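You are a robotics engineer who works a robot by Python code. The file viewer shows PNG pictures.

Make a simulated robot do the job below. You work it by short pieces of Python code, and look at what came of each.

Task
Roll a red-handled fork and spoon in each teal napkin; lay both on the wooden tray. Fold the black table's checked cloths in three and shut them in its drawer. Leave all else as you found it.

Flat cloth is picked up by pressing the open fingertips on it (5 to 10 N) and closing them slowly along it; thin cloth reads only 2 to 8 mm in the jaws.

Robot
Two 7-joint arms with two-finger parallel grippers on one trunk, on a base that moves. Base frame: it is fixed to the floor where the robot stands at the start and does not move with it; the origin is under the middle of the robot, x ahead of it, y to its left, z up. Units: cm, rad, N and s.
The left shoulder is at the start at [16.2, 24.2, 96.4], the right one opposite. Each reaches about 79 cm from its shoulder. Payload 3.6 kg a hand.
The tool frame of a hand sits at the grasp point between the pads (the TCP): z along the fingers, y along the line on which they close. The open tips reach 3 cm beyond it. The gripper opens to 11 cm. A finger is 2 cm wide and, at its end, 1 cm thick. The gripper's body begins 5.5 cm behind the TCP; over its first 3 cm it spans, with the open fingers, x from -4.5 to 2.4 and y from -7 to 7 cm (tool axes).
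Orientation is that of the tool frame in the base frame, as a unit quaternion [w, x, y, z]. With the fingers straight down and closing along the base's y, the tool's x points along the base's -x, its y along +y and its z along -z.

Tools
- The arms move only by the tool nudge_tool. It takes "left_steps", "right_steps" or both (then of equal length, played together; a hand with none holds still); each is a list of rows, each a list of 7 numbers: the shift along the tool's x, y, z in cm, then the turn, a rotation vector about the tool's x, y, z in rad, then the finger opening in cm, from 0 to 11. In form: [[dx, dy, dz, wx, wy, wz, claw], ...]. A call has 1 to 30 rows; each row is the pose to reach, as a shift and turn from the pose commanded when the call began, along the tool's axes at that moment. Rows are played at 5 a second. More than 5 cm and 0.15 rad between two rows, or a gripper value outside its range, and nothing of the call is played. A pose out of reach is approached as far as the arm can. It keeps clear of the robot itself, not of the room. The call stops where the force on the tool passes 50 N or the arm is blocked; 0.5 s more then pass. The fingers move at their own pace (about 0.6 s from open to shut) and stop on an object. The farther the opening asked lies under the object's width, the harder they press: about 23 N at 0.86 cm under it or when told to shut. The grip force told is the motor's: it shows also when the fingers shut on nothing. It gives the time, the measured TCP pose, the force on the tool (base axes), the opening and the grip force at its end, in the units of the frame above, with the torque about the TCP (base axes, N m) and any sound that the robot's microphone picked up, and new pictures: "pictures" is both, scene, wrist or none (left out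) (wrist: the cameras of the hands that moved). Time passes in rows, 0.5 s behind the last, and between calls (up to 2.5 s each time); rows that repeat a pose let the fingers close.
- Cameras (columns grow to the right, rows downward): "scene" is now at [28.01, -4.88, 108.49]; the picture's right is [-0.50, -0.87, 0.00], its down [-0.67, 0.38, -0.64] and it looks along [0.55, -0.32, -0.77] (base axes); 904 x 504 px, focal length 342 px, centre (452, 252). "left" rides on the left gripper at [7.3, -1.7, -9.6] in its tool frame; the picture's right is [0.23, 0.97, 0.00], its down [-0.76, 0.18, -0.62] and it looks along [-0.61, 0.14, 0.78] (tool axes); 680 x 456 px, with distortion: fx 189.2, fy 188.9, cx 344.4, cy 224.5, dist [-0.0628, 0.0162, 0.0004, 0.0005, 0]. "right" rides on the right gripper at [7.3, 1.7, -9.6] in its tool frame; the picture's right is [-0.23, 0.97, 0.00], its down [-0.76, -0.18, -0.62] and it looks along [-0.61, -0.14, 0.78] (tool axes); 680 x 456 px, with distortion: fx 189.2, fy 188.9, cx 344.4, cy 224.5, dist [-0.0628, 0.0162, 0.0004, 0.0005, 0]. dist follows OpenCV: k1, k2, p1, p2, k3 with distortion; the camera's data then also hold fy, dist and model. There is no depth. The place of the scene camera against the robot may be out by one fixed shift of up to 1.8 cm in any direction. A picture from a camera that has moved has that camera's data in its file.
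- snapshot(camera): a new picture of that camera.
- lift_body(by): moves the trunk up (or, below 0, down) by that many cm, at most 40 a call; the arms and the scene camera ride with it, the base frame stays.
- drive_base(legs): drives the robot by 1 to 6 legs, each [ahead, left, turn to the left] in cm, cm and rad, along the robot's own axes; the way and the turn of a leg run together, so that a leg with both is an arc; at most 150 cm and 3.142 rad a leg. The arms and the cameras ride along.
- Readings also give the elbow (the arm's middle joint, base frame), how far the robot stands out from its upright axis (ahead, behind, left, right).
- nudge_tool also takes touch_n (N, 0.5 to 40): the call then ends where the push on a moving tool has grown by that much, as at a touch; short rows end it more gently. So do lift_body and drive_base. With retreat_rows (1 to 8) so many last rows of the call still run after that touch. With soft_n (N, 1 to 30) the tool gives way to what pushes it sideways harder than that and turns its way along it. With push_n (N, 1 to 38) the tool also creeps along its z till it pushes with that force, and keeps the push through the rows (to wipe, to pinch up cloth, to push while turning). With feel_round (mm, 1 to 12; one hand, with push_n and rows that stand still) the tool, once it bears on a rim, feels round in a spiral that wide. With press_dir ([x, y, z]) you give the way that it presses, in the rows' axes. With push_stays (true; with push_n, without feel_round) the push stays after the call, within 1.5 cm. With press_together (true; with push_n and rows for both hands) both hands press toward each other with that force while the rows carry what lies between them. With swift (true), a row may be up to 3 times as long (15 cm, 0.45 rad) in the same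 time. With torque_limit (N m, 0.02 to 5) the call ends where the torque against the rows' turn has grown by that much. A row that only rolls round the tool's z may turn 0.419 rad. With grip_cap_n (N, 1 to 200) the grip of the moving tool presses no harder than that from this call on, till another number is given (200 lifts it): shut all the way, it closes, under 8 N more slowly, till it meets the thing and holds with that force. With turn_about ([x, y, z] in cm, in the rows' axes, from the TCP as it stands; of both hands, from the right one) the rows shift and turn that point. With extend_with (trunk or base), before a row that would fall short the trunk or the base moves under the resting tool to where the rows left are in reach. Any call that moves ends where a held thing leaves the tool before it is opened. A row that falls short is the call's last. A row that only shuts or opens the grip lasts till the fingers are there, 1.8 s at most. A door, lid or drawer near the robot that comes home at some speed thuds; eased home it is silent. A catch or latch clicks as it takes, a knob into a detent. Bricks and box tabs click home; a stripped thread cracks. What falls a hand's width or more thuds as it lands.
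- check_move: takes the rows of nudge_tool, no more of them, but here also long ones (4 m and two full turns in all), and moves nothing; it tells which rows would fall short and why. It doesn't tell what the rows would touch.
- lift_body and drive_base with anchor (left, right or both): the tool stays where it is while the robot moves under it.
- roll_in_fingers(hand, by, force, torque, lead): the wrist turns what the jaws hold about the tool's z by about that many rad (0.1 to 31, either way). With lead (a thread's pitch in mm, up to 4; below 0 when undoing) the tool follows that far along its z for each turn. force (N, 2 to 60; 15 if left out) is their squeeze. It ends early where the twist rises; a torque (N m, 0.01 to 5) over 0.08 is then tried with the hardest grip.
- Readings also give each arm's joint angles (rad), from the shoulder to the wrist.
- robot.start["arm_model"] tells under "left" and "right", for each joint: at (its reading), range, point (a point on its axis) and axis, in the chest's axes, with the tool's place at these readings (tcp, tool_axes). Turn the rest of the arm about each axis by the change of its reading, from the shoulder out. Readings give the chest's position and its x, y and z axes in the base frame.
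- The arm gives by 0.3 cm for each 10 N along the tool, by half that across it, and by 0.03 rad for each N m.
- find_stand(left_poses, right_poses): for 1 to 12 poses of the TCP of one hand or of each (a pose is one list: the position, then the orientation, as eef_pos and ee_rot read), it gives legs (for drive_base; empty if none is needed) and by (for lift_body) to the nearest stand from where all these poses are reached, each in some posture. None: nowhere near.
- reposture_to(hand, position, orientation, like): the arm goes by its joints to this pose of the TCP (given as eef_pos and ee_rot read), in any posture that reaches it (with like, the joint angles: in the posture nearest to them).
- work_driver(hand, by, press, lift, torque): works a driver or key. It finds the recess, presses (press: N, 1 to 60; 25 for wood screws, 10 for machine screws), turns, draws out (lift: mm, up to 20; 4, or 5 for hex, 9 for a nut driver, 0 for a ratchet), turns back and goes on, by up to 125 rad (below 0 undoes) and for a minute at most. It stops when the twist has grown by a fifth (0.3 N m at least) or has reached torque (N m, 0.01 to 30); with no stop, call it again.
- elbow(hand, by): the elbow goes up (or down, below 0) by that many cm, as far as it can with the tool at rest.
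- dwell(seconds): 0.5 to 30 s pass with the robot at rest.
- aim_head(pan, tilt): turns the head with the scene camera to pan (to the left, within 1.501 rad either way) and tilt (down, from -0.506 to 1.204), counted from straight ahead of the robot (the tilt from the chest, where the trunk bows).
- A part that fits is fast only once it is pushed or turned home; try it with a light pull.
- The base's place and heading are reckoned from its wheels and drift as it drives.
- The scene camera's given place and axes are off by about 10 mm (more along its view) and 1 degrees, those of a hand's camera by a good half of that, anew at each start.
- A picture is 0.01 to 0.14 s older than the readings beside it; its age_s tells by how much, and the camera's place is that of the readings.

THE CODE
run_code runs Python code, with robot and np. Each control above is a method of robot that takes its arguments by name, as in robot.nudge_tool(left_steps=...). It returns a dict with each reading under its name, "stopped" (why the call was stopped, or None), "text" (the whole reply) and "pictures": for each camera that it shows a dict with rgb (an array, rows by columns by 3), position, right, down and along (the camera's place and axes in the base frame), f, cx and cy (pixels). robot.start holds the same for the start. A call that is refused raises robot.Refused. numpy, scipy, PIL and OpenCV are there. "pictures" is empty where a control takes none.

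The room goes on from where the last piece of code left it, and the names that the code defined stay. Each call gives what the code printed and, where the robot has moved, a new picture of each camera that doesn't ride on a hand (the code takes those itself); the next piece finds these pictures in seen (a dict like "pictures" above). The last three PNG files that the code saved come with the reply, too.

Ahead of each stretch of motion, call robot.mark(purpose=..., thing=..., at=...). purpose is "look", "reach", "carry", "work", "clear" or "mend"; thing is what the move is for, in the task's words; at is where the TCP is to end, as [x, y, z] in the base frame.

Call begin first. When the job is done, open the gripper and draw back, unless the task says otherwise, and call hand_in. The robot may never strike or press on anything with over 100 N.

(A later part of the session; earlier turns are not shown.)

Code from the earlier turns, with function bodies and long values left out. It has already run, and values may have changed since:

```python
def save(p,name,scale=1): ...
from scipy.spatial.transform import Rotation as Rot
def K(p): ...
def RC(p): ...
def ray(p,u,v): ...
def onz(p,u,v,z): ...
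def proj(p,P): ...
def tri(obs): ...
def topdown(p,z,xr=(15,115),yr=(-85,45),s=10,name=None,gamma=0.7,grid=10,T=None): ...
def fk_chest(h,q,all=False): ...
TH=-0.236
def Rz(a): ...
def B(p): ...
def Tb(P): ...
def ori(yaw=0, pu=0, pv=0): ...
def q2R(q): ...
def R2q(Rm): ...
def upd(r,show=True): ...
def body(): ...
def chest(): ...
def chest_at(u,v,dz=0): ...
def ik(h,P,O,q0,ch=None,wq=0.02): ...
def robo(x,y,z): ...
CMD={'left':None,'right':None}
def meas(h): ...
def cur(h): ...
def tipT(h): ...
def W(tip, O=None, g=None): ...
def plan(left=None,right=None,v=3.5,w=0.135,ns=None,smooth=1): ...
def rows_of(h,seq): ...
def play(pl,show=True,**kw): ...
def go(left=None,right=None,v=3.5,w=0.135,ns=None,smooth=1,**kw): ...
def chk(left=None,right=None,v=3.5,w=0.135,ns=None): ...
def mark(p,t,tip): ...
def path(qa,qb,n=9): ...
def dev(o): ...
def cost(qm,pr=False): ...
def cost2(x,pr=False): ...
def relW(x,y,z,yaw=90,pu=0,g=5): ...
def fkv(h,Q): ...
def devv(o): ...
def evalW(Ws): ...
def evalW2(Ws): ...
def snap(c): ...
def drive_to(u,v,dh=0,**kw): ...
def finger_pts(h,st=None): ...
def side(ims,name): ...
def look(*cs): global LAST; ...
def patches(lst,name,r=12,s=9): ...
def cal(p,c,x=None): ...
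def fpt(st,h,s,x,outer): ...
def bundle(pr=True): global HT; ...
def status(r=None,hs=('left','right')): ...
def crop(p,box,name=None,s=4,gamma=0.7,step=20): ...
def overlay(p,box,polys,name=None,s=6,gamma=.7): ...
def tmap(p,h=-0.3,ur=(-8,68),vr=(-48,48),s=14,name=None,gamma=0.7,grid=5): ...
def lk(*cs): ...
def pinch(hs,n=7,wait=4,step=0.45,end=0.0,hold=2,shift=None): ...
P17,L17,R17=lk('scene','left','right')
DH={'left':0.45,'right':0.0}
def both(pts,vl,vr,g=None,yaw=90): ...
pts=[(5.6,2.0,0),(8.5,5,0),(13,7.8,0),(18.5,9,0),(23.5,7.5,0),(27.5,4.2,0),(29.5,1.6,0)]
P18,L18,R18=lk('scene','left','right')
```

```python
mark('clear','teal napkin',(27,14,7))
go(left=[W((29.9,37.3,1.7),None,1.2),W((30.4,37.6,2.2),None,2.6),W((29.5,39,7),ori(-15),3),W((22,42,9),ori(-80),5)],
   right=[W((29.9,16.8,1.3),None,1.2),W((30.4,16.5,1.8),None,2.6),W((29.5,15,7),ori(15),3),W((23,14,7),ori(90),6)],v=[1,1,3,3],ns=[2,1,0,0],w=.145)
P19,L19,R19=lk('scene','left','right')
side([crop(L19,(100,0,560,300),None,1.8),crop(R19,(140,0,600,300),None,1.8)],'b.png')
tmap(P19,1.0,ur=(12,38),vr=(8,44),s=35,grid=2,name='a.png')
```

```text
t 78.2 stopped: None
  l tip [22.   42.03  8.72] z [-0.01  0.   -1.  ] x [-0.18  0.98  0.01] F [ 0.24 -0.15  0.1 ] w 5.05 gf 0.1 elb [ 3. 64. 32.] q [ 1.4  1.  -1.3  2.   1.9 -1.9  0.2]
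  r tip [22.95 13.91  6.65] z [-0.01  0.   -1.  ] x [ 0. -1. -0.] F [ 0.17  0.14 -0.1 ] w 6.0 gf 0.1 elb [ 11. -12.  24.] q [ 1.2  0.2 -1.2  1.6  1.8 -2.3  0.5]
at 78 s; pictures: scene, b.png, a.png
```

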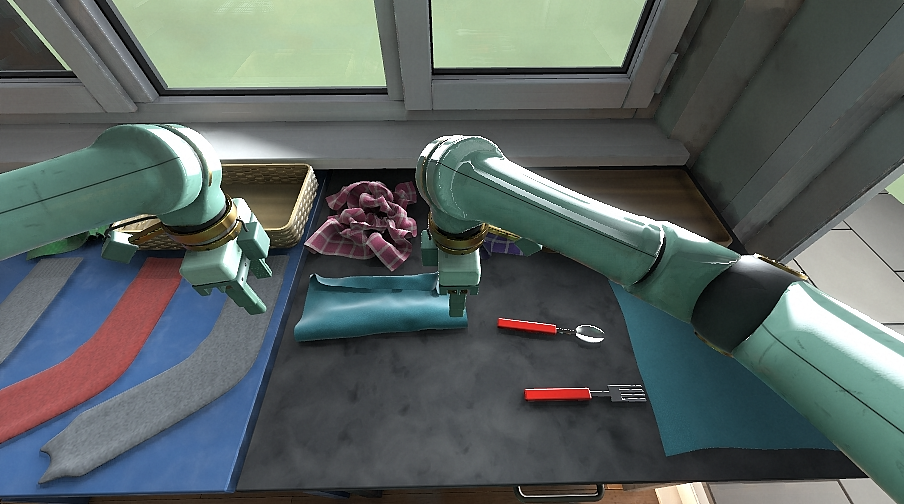

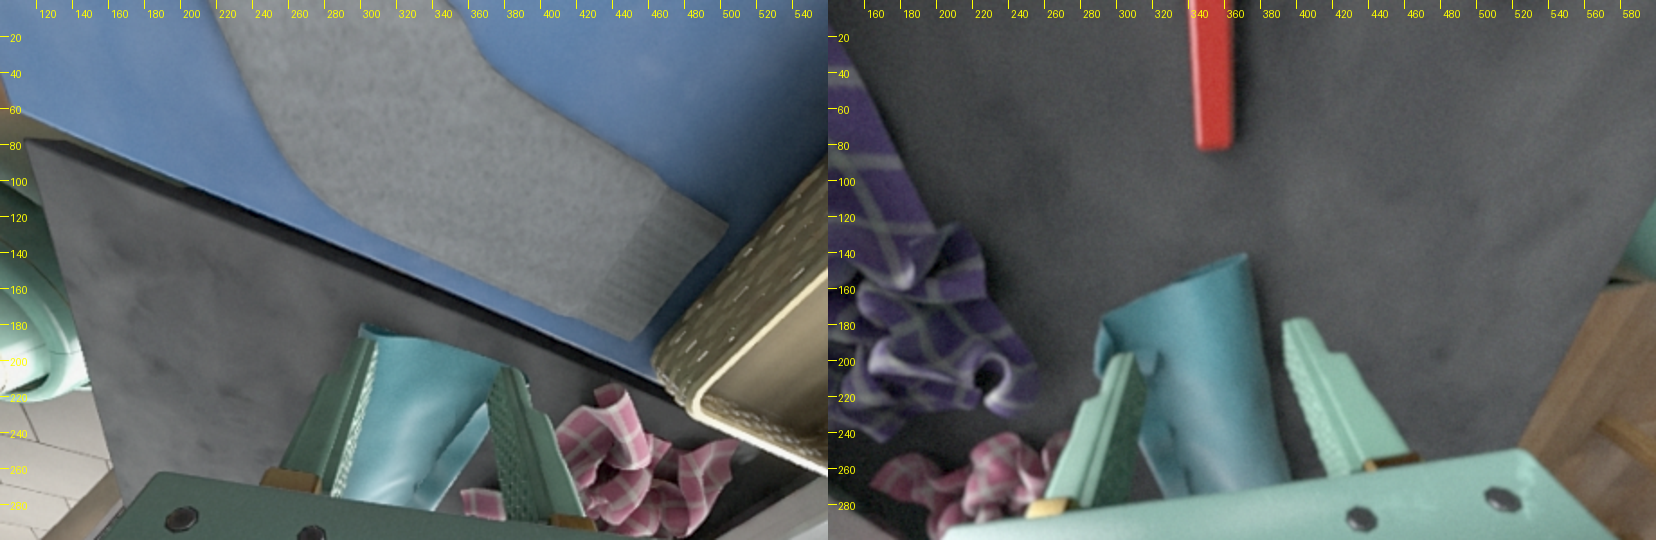

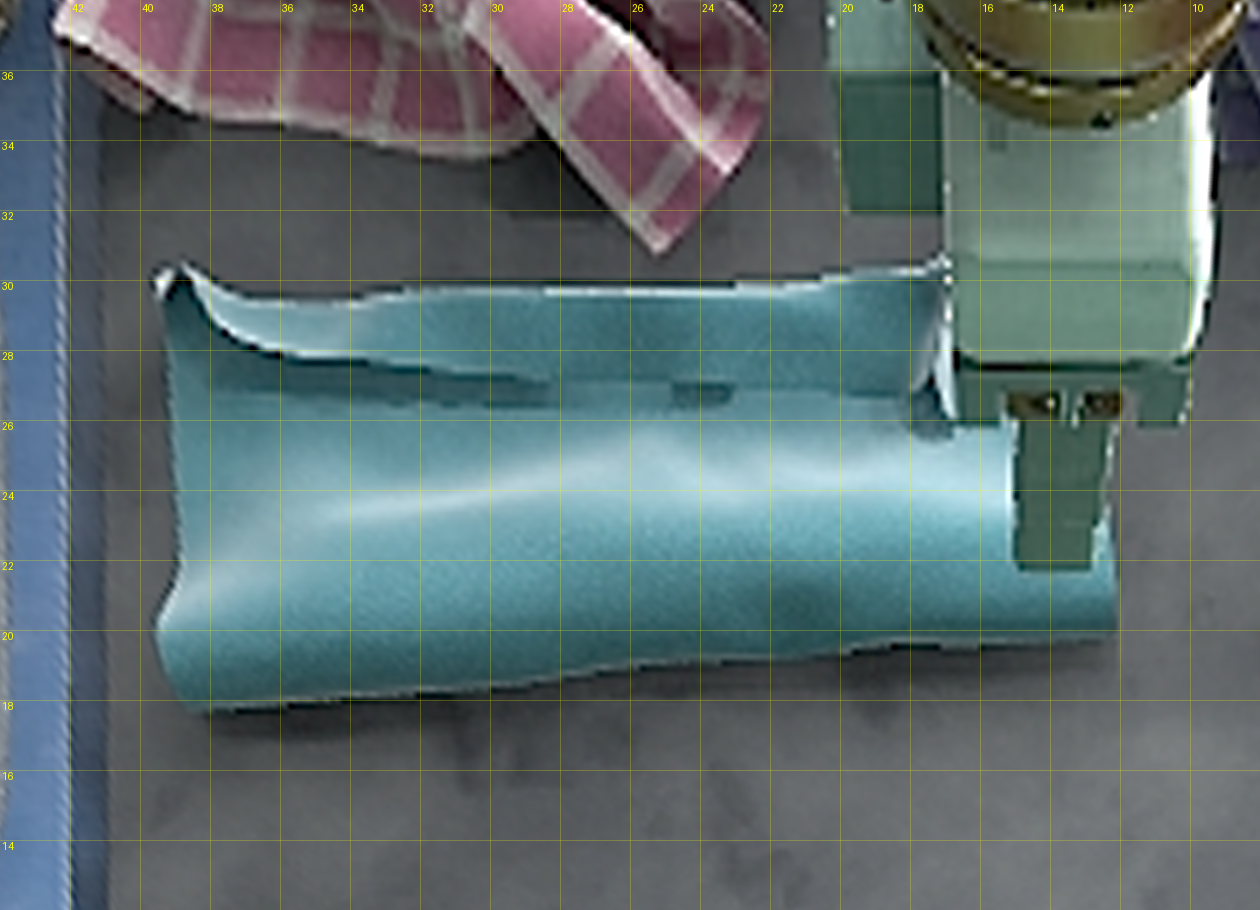

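```python
CMD['left']=CMD['right']=None
mark('reach','teal napkin',(22.1,22,0.2))
go(left=[W((21.0,34.6,4.5),ori(-85),7),W((21.0,34,0.75))],right=[W((22.1,21.4,4.2),ori(95),7),W((22.1,22,0.25))],v=[2.5,1.3])
L20,R20=lk('left','right')
go(left=[W(None,None,1.0),W(None,None,0)],right=[W(None,None,1.0),W(None,None,0)],ns=[6,3],grip_cap_n=12)
P21,L21,R21=lk('scene','left','right')
side([crop(p,(220,60,480,290),None,1.8) for p in(L20,L21,R20,R21)],'b.png')
crop(P21,(280,250,490,380),'a.png',7)
```

```text
t 80.2 stopped: None
  l tip [21.02 33.97  0.74] z [ 0. -0. -1.] x [-0.09  1.   -0.  ] F [ 0.36 -0.22  0.  ] w 6.95 gf 0.1 elb [ 6. 59. 27.] q [ 1.2  0.7 -1.4  1.9  1.7 -1.8  0.2]
  r tip [22.1  22.03  0.23] z [ 0.  0. -1.] x [ 0.09 -1.    0.  ] F [ 0.02 -0.1   0.1 ] w 7.1 gf 0.2 elb [ 9. -4. 21.] q [ 1.1 -0.1 -1.2  1.3  1.5 -2.1  0.2]
t 84.1 stopped: None
  l tip [21.02 33.97  0.82] z [ 0.   -0.01 -1.  ] x [-0.09  1.   -0.01] F [-0.66 -0.26  1.9 ] w 2.65 gf 11.0 elb [ 6. 59. 27.] q [ 1.2  0.7 -1.4  1.9  1.7 -1.8  0.2]
  r tip [22.22 22.03  0.4 ] z [ 0.01 -0.   -1.  ] x [ 0.08 -1.    0.  ] F [2.16 0.   4.  ] w 2.08 gf 11.0 elb [ 9. -4. 21.] q [ 1.1 -0.1 -1.2  1.3  1.5 -2.1  0.2]
  extra {'left_mean force': [-0.07, -0.23, 0.55], 'right_mean force': [0.63, -0.2, 1.21]}
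at 84 s; pictures: scene, b.png, a.png
```

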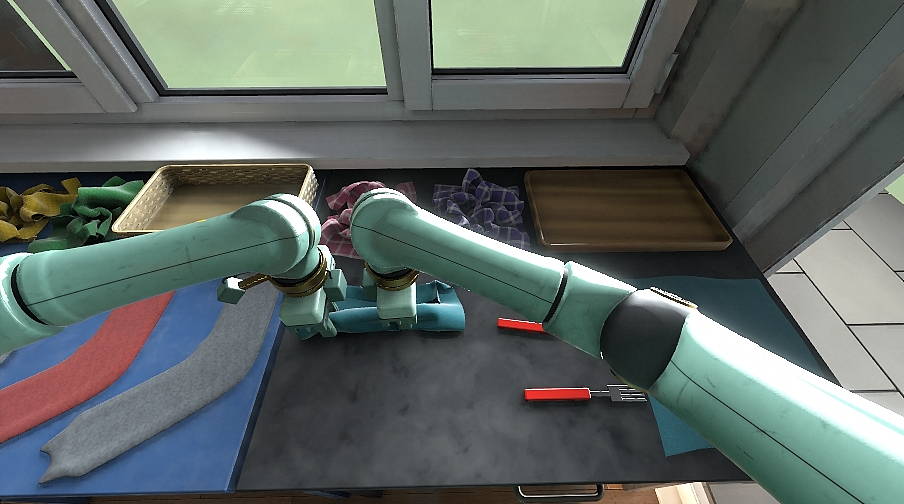

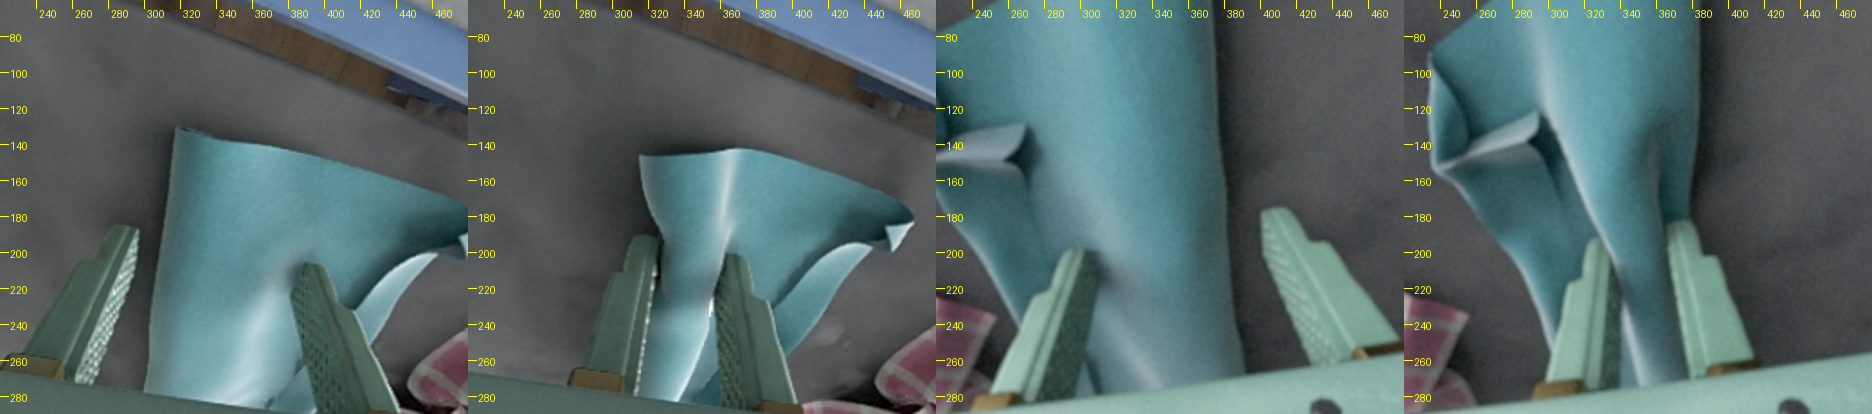

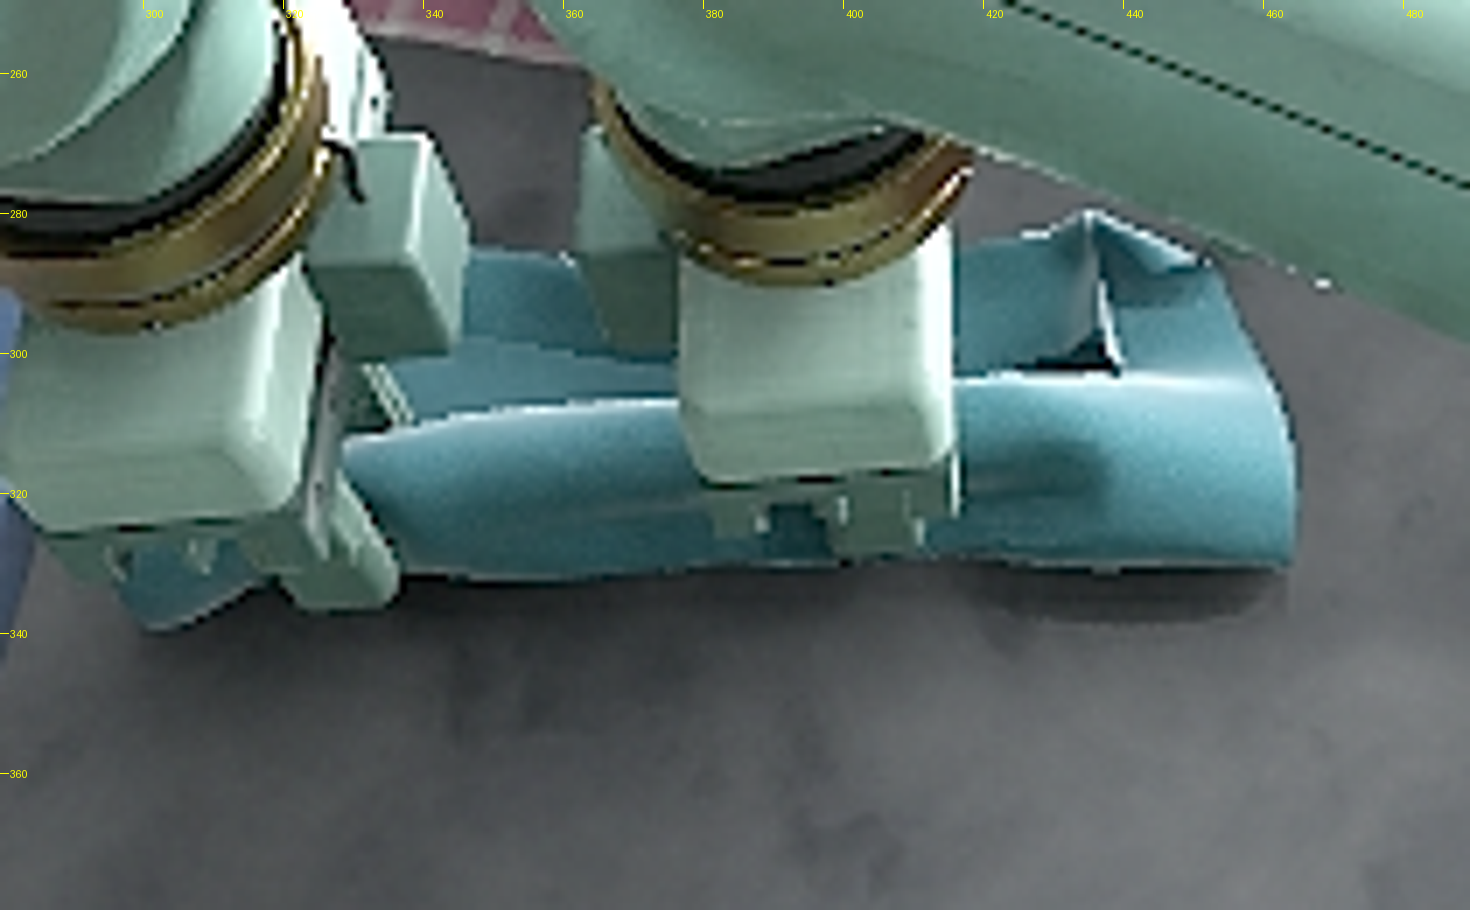

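```python
def rigid(pts,ref=None):
    # pts: (mid u, mid v, dh, dyaw, pu): move both hands as one body; dh above the start heights
    tl,tr=(tipT('left'),tipT('right')) if ref is None else ref[:2]
    Ol,Or=(cur('left')[1],cur('right')[1]) if ref is None else ref[2:]
    m=(tl+tr)/2; Lw=[];Rw=[]
    for u,v,dh,dy,pu in pts:
        Q=Rot.from_rotvec([0,-np.radians(pu),0]).as_matrix()@Rz(np.radians(dy)); QB=Rz(TH)@Q@Rz(TH).T; c_=np.array([u,v,m[2]+dh])
        Lw.append(W(c_+Q@(tl-m),QB@Ol)); Rw.append(W(c_+Q@(tr-m),QB@Or))
    return dict(left=Lw,right=Rw)
REF=(tipT('left'),tipT('right'),cur('left')[1],cur('right')[1])
mark('work','teal napkin',(11,22,8))
go(**rigid([(21.2,28,3.5,0,0),(17,27.5,7.5,-3,0),(11,27,8,-5,0)],REF),v=2.2)
P22,L22,R22=lk('scene','left','right')
side([crop(p,(200,40,500,290),None,2.6) for p in(L22,R22)],'b.png')
crop(P22,(220,290,490,440),'a.png',5)
```

```text
t 86.2 stopped: None
  l tip [11.   32.99  8.77] z [ 0.  0. -1.] x [-0.  1.  0.] F [-1.19  0.23  0.1 ] w 2.6 gf 11.0 elb [ 6. 61. 31.] q [ 1.4  0.9 -1.5  2.4  1.9 -2.   0.6]
  r tip [11.09 20.98  8.2 ] z [ 0.  0. -1.] x [-0.01 -1.    0.  ] F [ 1.99 -0.14 -0.7 ] w 2.0 gf 11.5 elb [12. -7. 24.] q [ 1.2  0.1 -1.4  1.9  1.9 -2.3  1. ]
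at 86 s; pictures: scene, b.png, a.png
```

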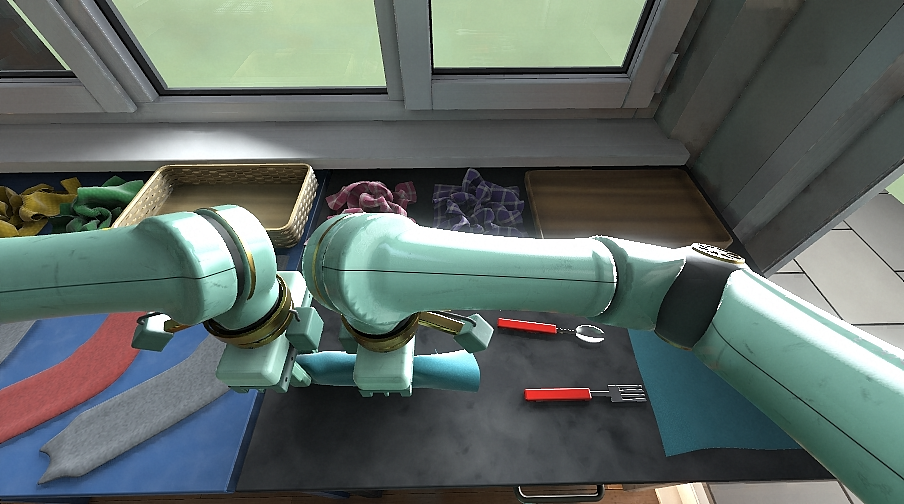

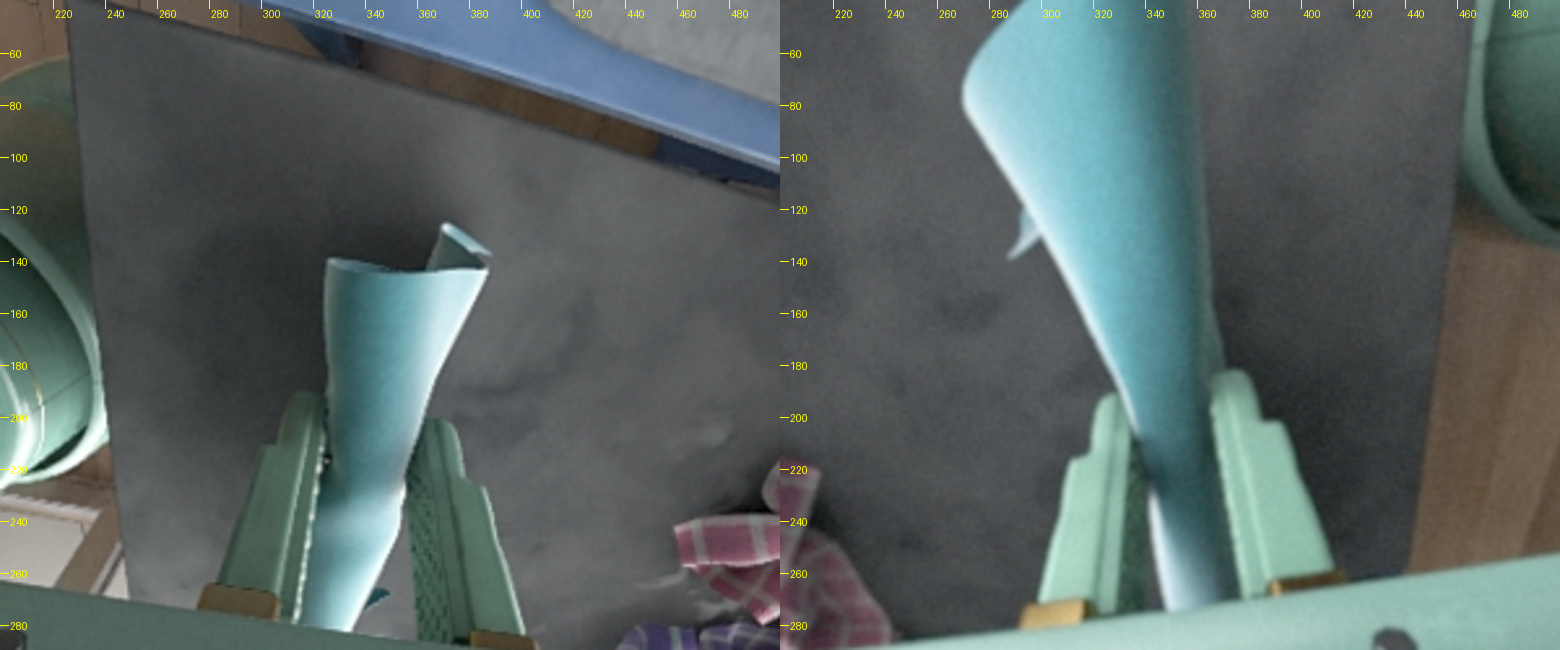

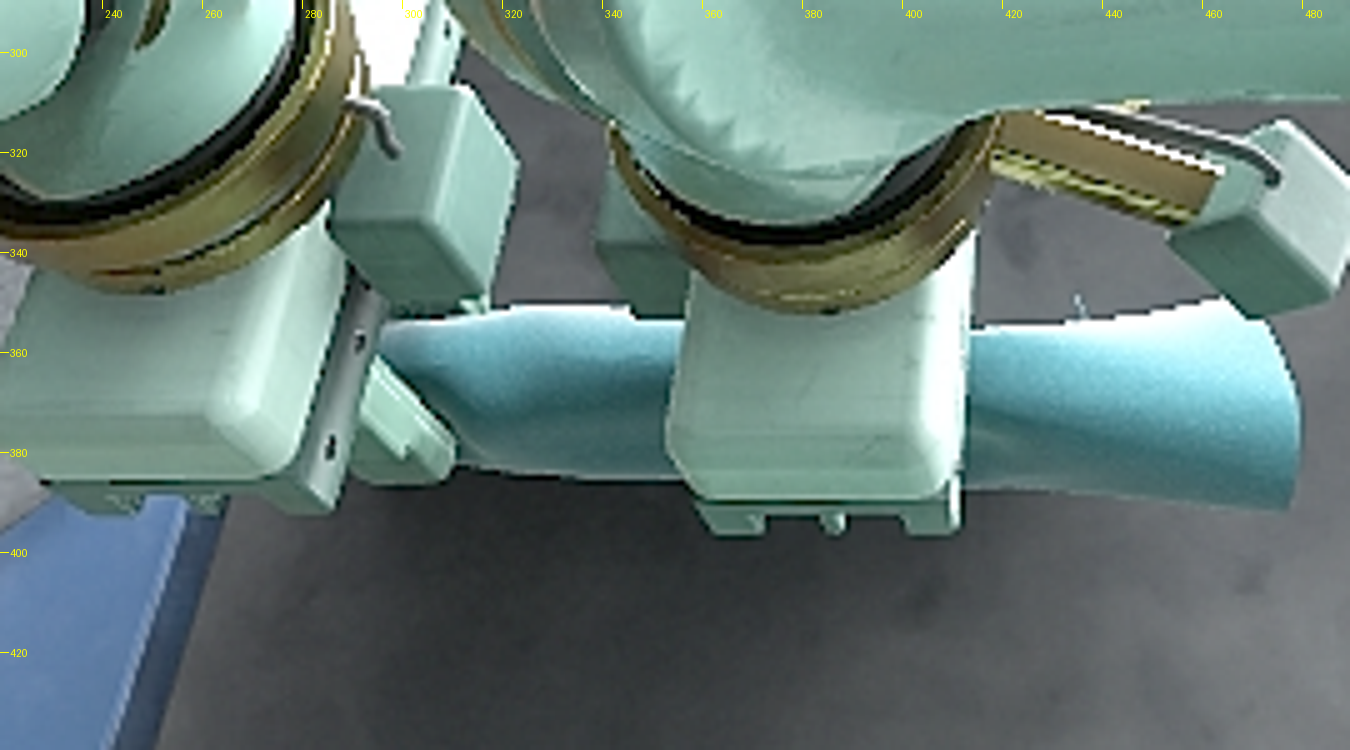

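```python
mark('work','teal napkin',(25,21,0.5))
go(**rigid([(13,27,6.5,-5,0),(17,27,3.6,-5,0),(21,27,1.3,-5,0),(23,27,0.6,-5,0),(25.5,27,0.3,-5,0)],REF),v=1.5)
P23,L23,R23=lk('scene','left','right')
side([crop(p,(200,40,500,290),None,2.6) for p in(L23,R23)],'b.png')
crop(P23,(280,260,490,370),'a.png',7)
```

```text
t 89.5 stopped: None
  l tip [25.54 32.97  1.11] z [-0. -0. -1.] x [-0.01  1.   -0.  ] F [-1.16  0.13  1.7 ] w 2.6 gf 10.8 elb [ 9. 56. 27.] q [ 1.3  0.6 -1.4  1.7  1.7 -1.8  0. ]
  r tip [25.62 21.01  0.81] z [ 0. -0. -1.] x [-0.01 -1.    0.  ] F [-0.2  -0.46  3.3 ] w 1.98 gf 11.3 elb [10. -3. 22.] q [ 1.1 -0.1 -1.2  1.2  1.5 -2.   0.2]
at 90 s; pictures: scene, b.png, a.png
```

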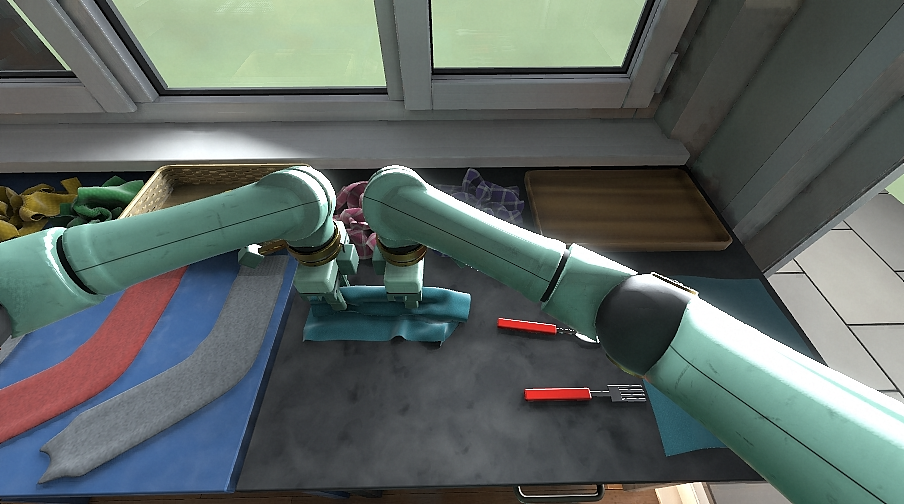

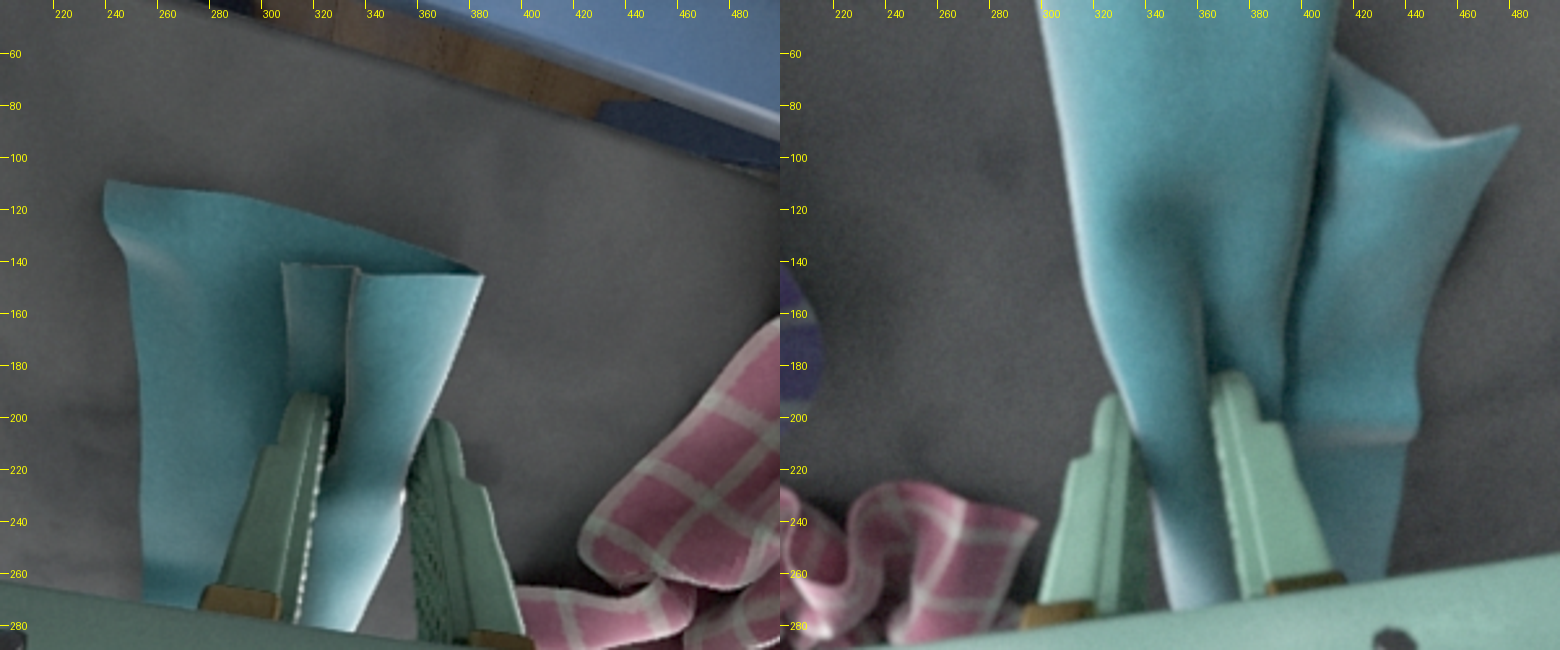

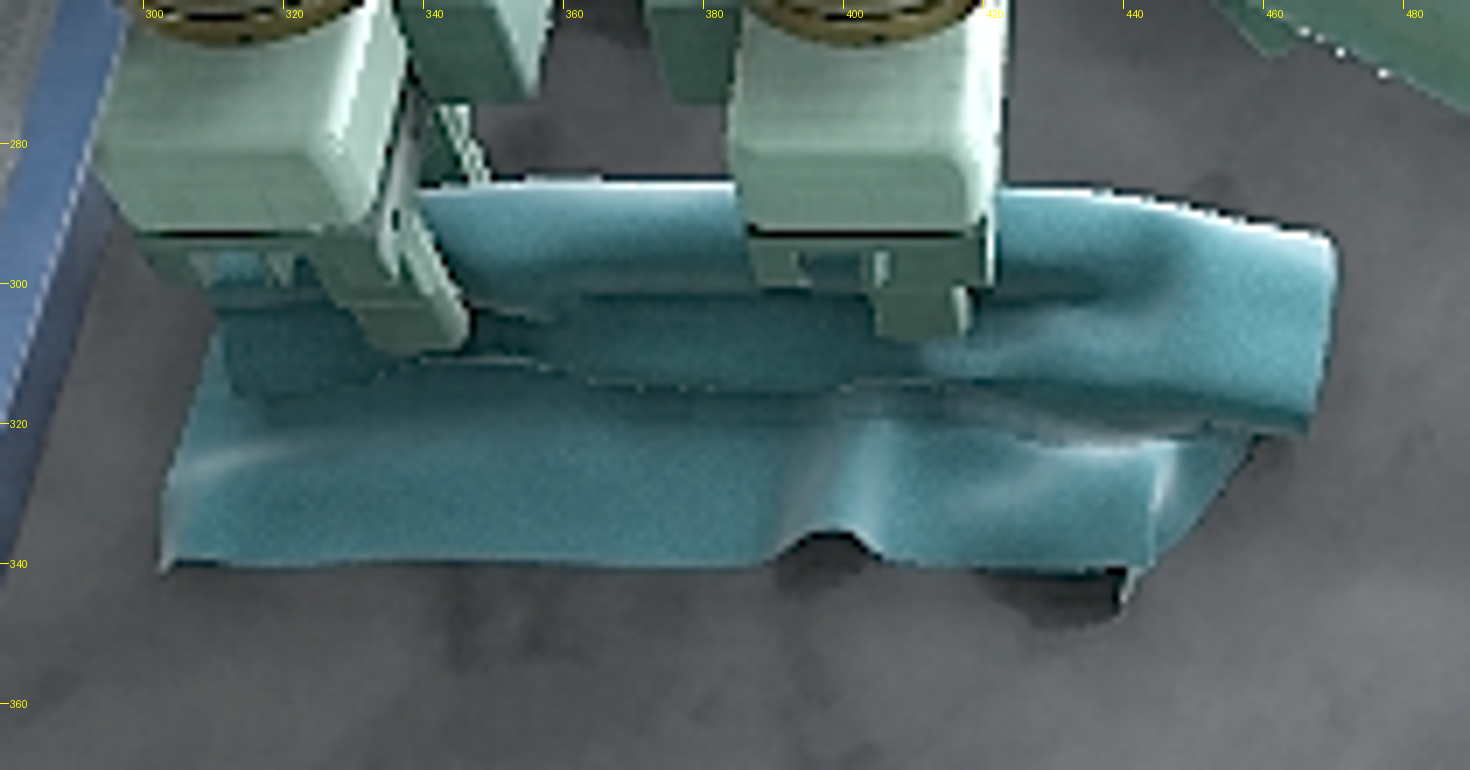

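```python
pts=[(25.4,27,0.9,-5,20),(25.0,27,1.5,-5,40),(24.6,27,1.95,-5,58)]
chk(**rigid(pts,REF))
mark('work','teal napkin',(24.6,21,2.2))
go(**rigid(pts,REF),v=1.5,w=0.11)
P24,L24,R24=lk('scene','left','right')
side([crop(p,(200,40,500,290),None,2.6) for p in(L24,R24)],'b.png')
crop(P24,(280,260,490,370),'a.png',7)
```

```text
9 rows: every row is in reach
t 92.1 stopped: None
  l tip [24.45 33.03  2.7 ] z [ 0.85 -0.   -0.53] x [-0.    1.   -0.01] F [1.6  0.18 1.6 ] w 2.55 gf 10.2 elb [-1. 61. 21.] q [ 0.9  0.8 -1.5  2.2  0.1 -1.6  0.5]
  r tip [24.77 21.02  2.39] z [ 0.85 -0.   -0.53] x [-0. -1.  0.] F [-0.72  0.86 -3.  ] w 2.0 gf 11.7 elb [ 6. -8. 17.] q [ 1.   0.1 -1.6  1.7  0.4 -2.   0.7]
at 92 s; pictures: scene, b.png, a.png
```

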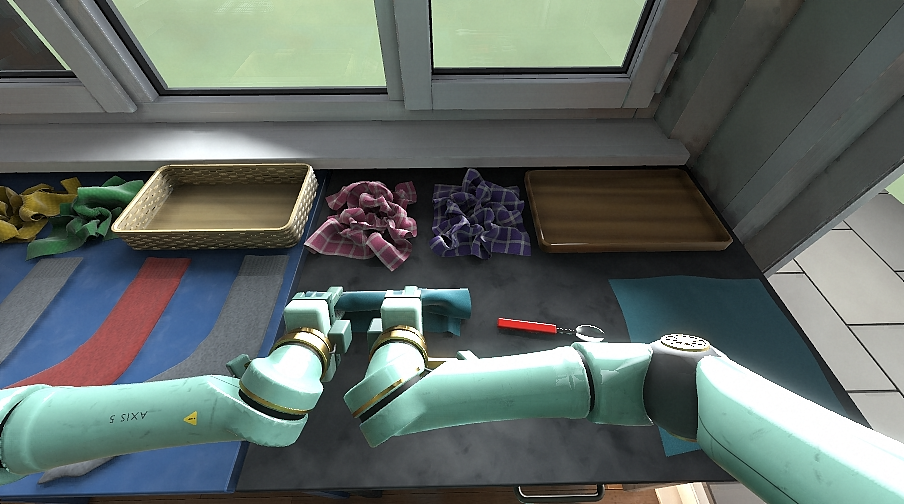

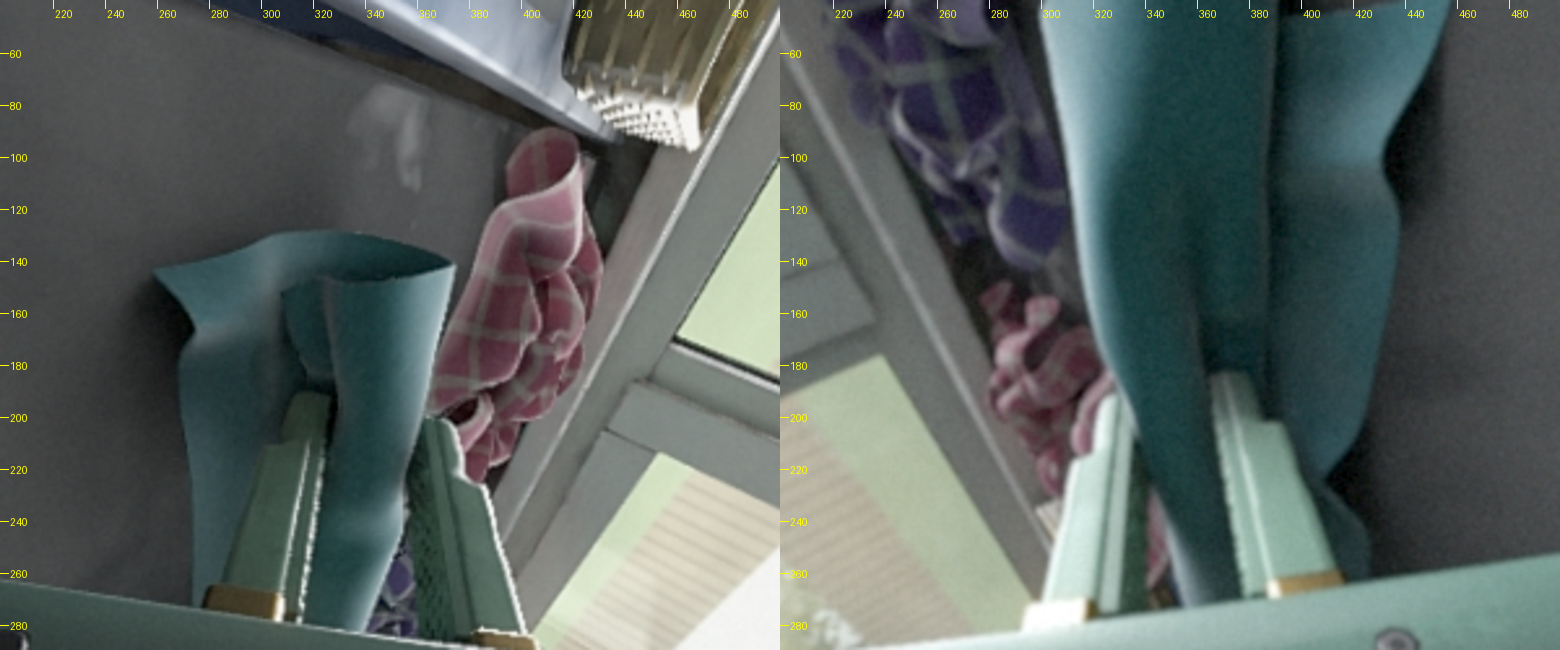

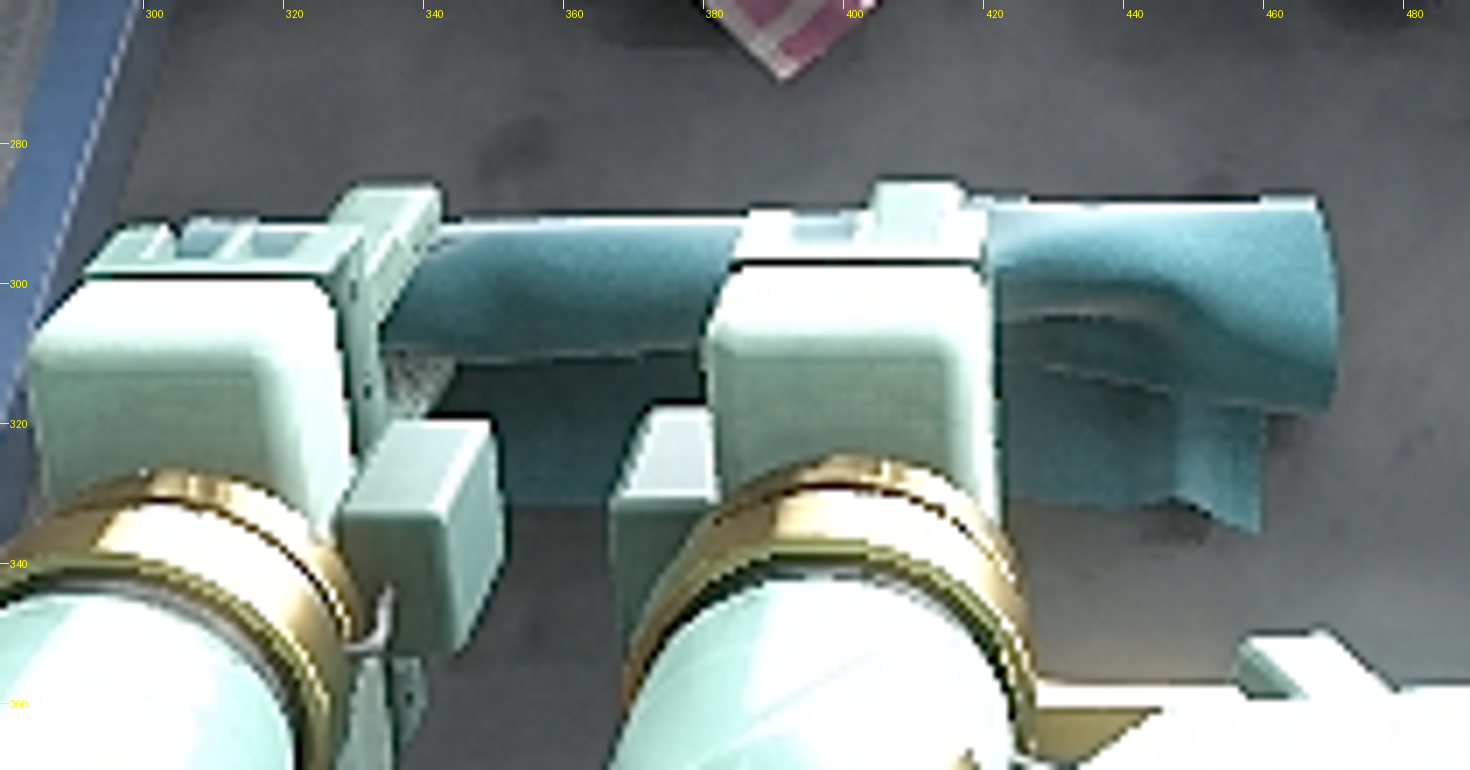

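```python
def onC(h,C,pu,d,g=None):
    # fingertip centre d beyond the roll's axis point C, hand tilted by pu
    a=np.radians(pu); z=np.array([np.sin(a),0,-np.cos(a)])
    return W(np.array(C,float)+d*z,ori(-90 if h=='left' else 90,pu),g)
CL=np.array([24.07,33.0,2.94]); CR=np.array([24.39,21.0,2.63]); sh=np.array([-3.5,-2.5,0.7])
CL2=CL+sh+[0.1,-1,0]; CR2=CR+sh
CMD['left']=CMD['right']=None
Lw=[onC('left',CL+[0,0,.3],58,0.45,3.8),onC('left',CL+[0,0,.7],54,-2.8,4.2),onC('left',CL2,15,-3.2,5),onC('left',CL2,-30,-2.5,5),onC('left',CL2,-32,1.0,4.8)]
Rw=[onC('right',CR+[0,0,.3],58,0.45),onC('right',CR+[0,0,.7],58,0.45),onC('right',CR2,58,0.45),None,None]
chk(left=Lw,right=Rw)
mark('reach','teal napkin',CL2)
go(left=Lw,right=Rw,v=[1,1.6,2,2,1.3],ns=[2,0,0,0,0],w=.145)
P25,L25,R25=lk('scene','left','right')
side([crop(p,(200,40,500,290),None,2.6) for p in(L25,R25)],'b.png')
crop(P25,(290,270,500,380),'a.png',7)
```

```text
17 rows: every row is in reach
t 96.3 stopped: None
  l tip [20.04 29.41  2.62] z [-0.53  0.   -0.85] x [-0.    1.    0.01] F [0.24 0.26 0.3 ] w 4.83 gf 0.0 elb [11. 49. 26.] q [ 1.3  0.4 -1.3  1.3  2.4 -2.3  0.2]
  r tip [21.36 18.5   3.09] z [ 0.85 -0.01 -0.53] x [-0.01 -1.   -0.  ] F [ 0.52  0.84 -1.4 ] w 1.95 gf 10.4 elb [  4. -10.  15.] q [ 0.9  0.2 -1.6  1.8  0.4 -2.1  0.7]
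at 96 s; pictures: scene, b.png, a.png
```

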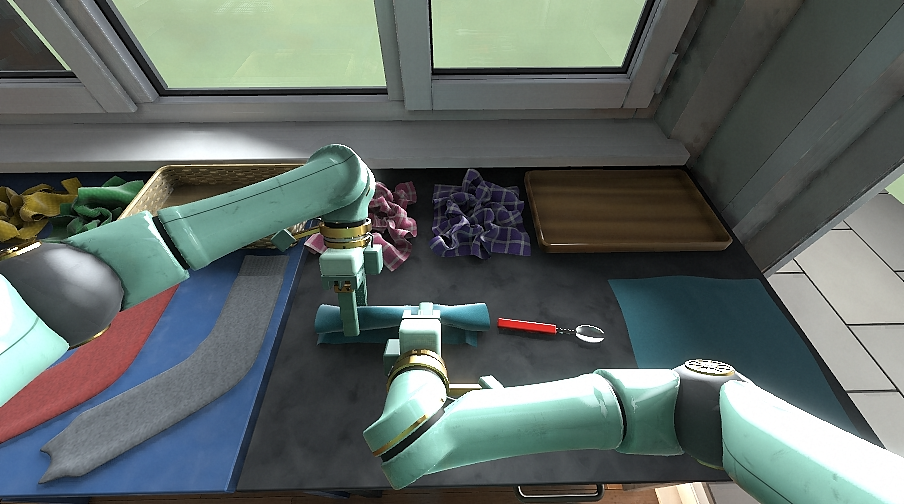

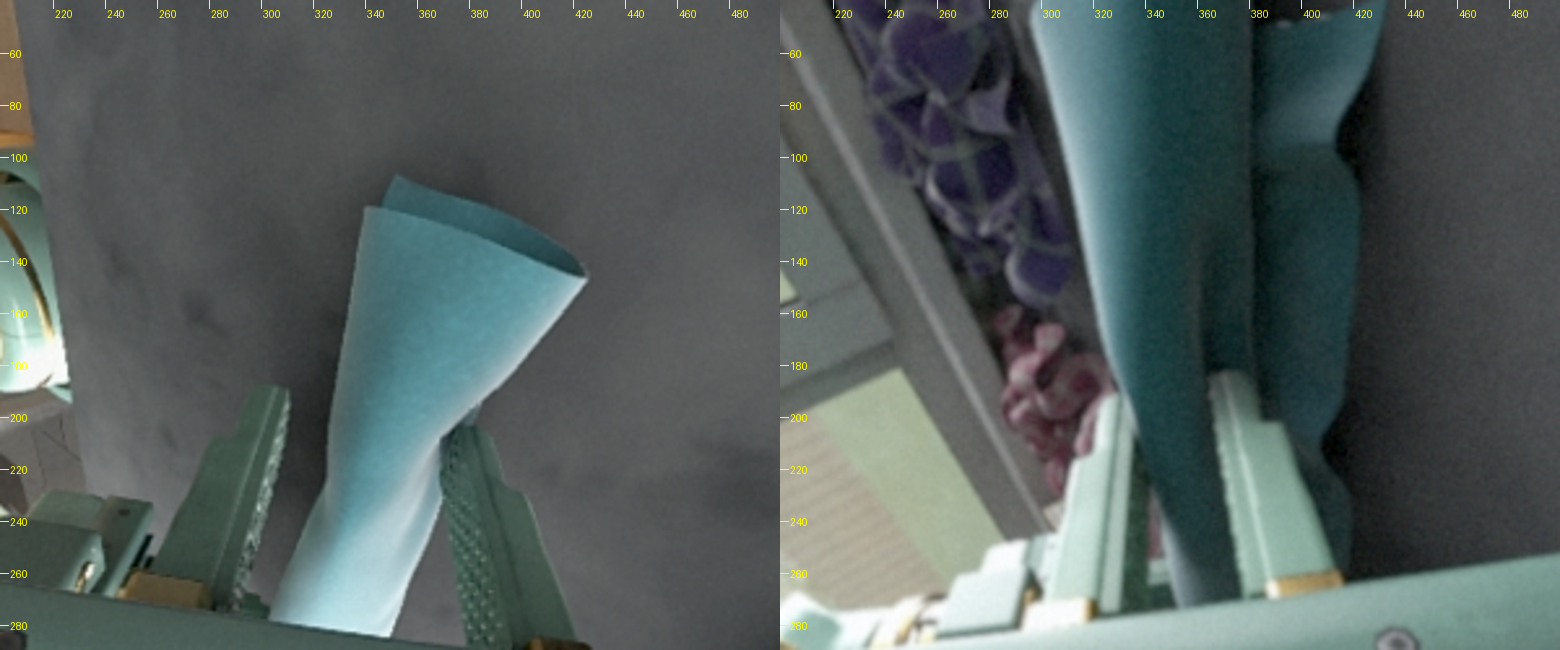

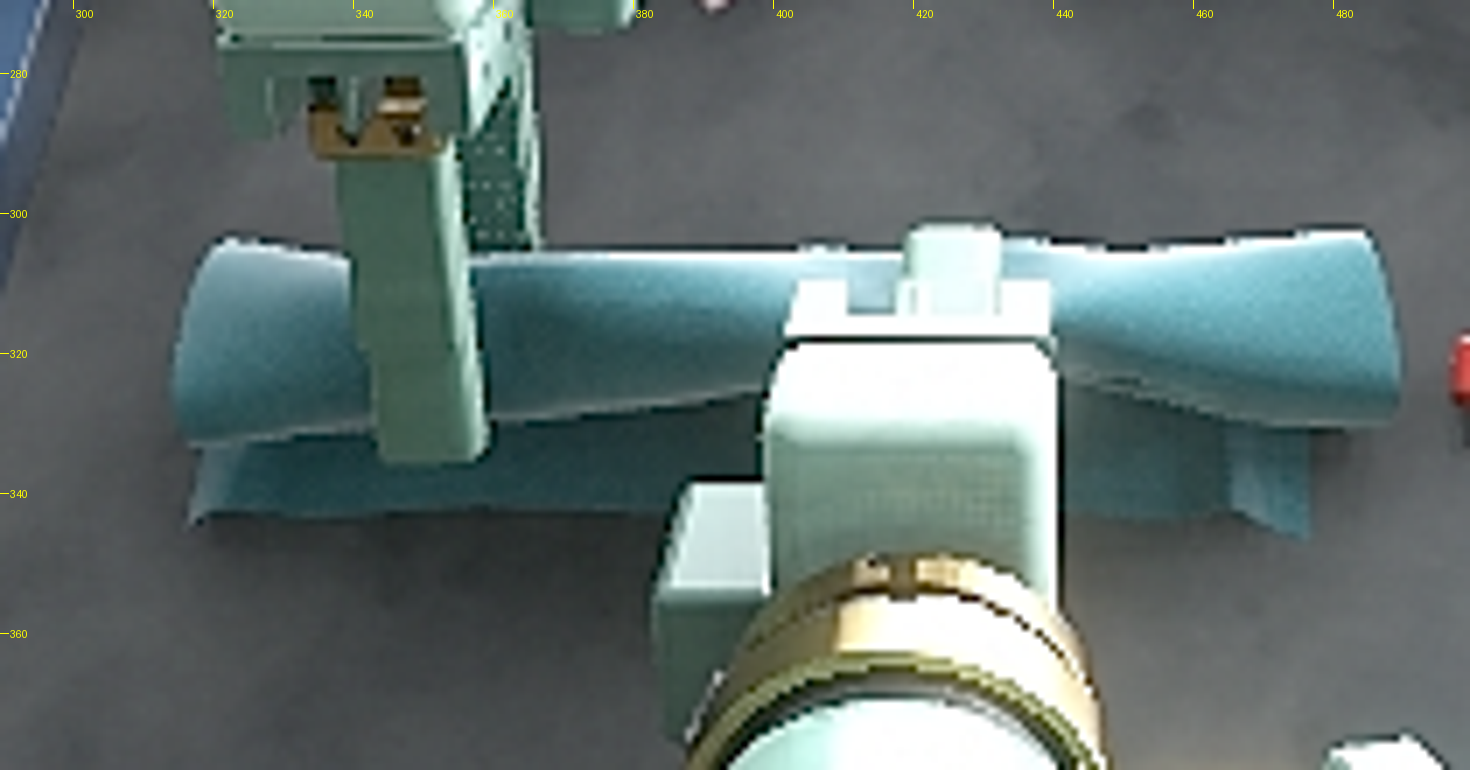

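```python
mark('work','teal napkin',CL2)
go(left=[W(None,None,1.5),W(None,None,0)],ns=[3,2],grip_cap_n=16)
P26,L26,R26=lk('scene','left','right')
side([crop(p,(200,40,500,290),None,2.6) for p in(L26,R26)],'b.png')
crop(P26,(290,270,500,380),'a.png',7)
```

```text
t 98.6 stopped: None
  l tip [20.1  29.5   2.66] z [-0.53  0.   -0.85] x [-0.01  1.    0.01] F [ 1.06 -0.57  0.3 ] w 1.0 gf 14.4 elb [11. 49. 26.] q [ 1.3  0.4 -1.3  1.3  2.4 -2.3  0.2]
  r tip [21.32 18.52  3.07] z [ 0.85 -0.   -0.53] x [-0.01 -1.   -0.  ] F [-0.69  1.17 -1.1 ] w 1.98 gf 10.8 elb [  4. -10.  15.] q [ 0.9  0.2 -1.6  1.8  0.4 -2.1  0.7]
  extra {'left_mean force': [0.6, -0.21, 0.15], 'right_mean force': [0.35, 0.83, -1.39]}
at 99 s; pictures: scene, b.png, a.png
```

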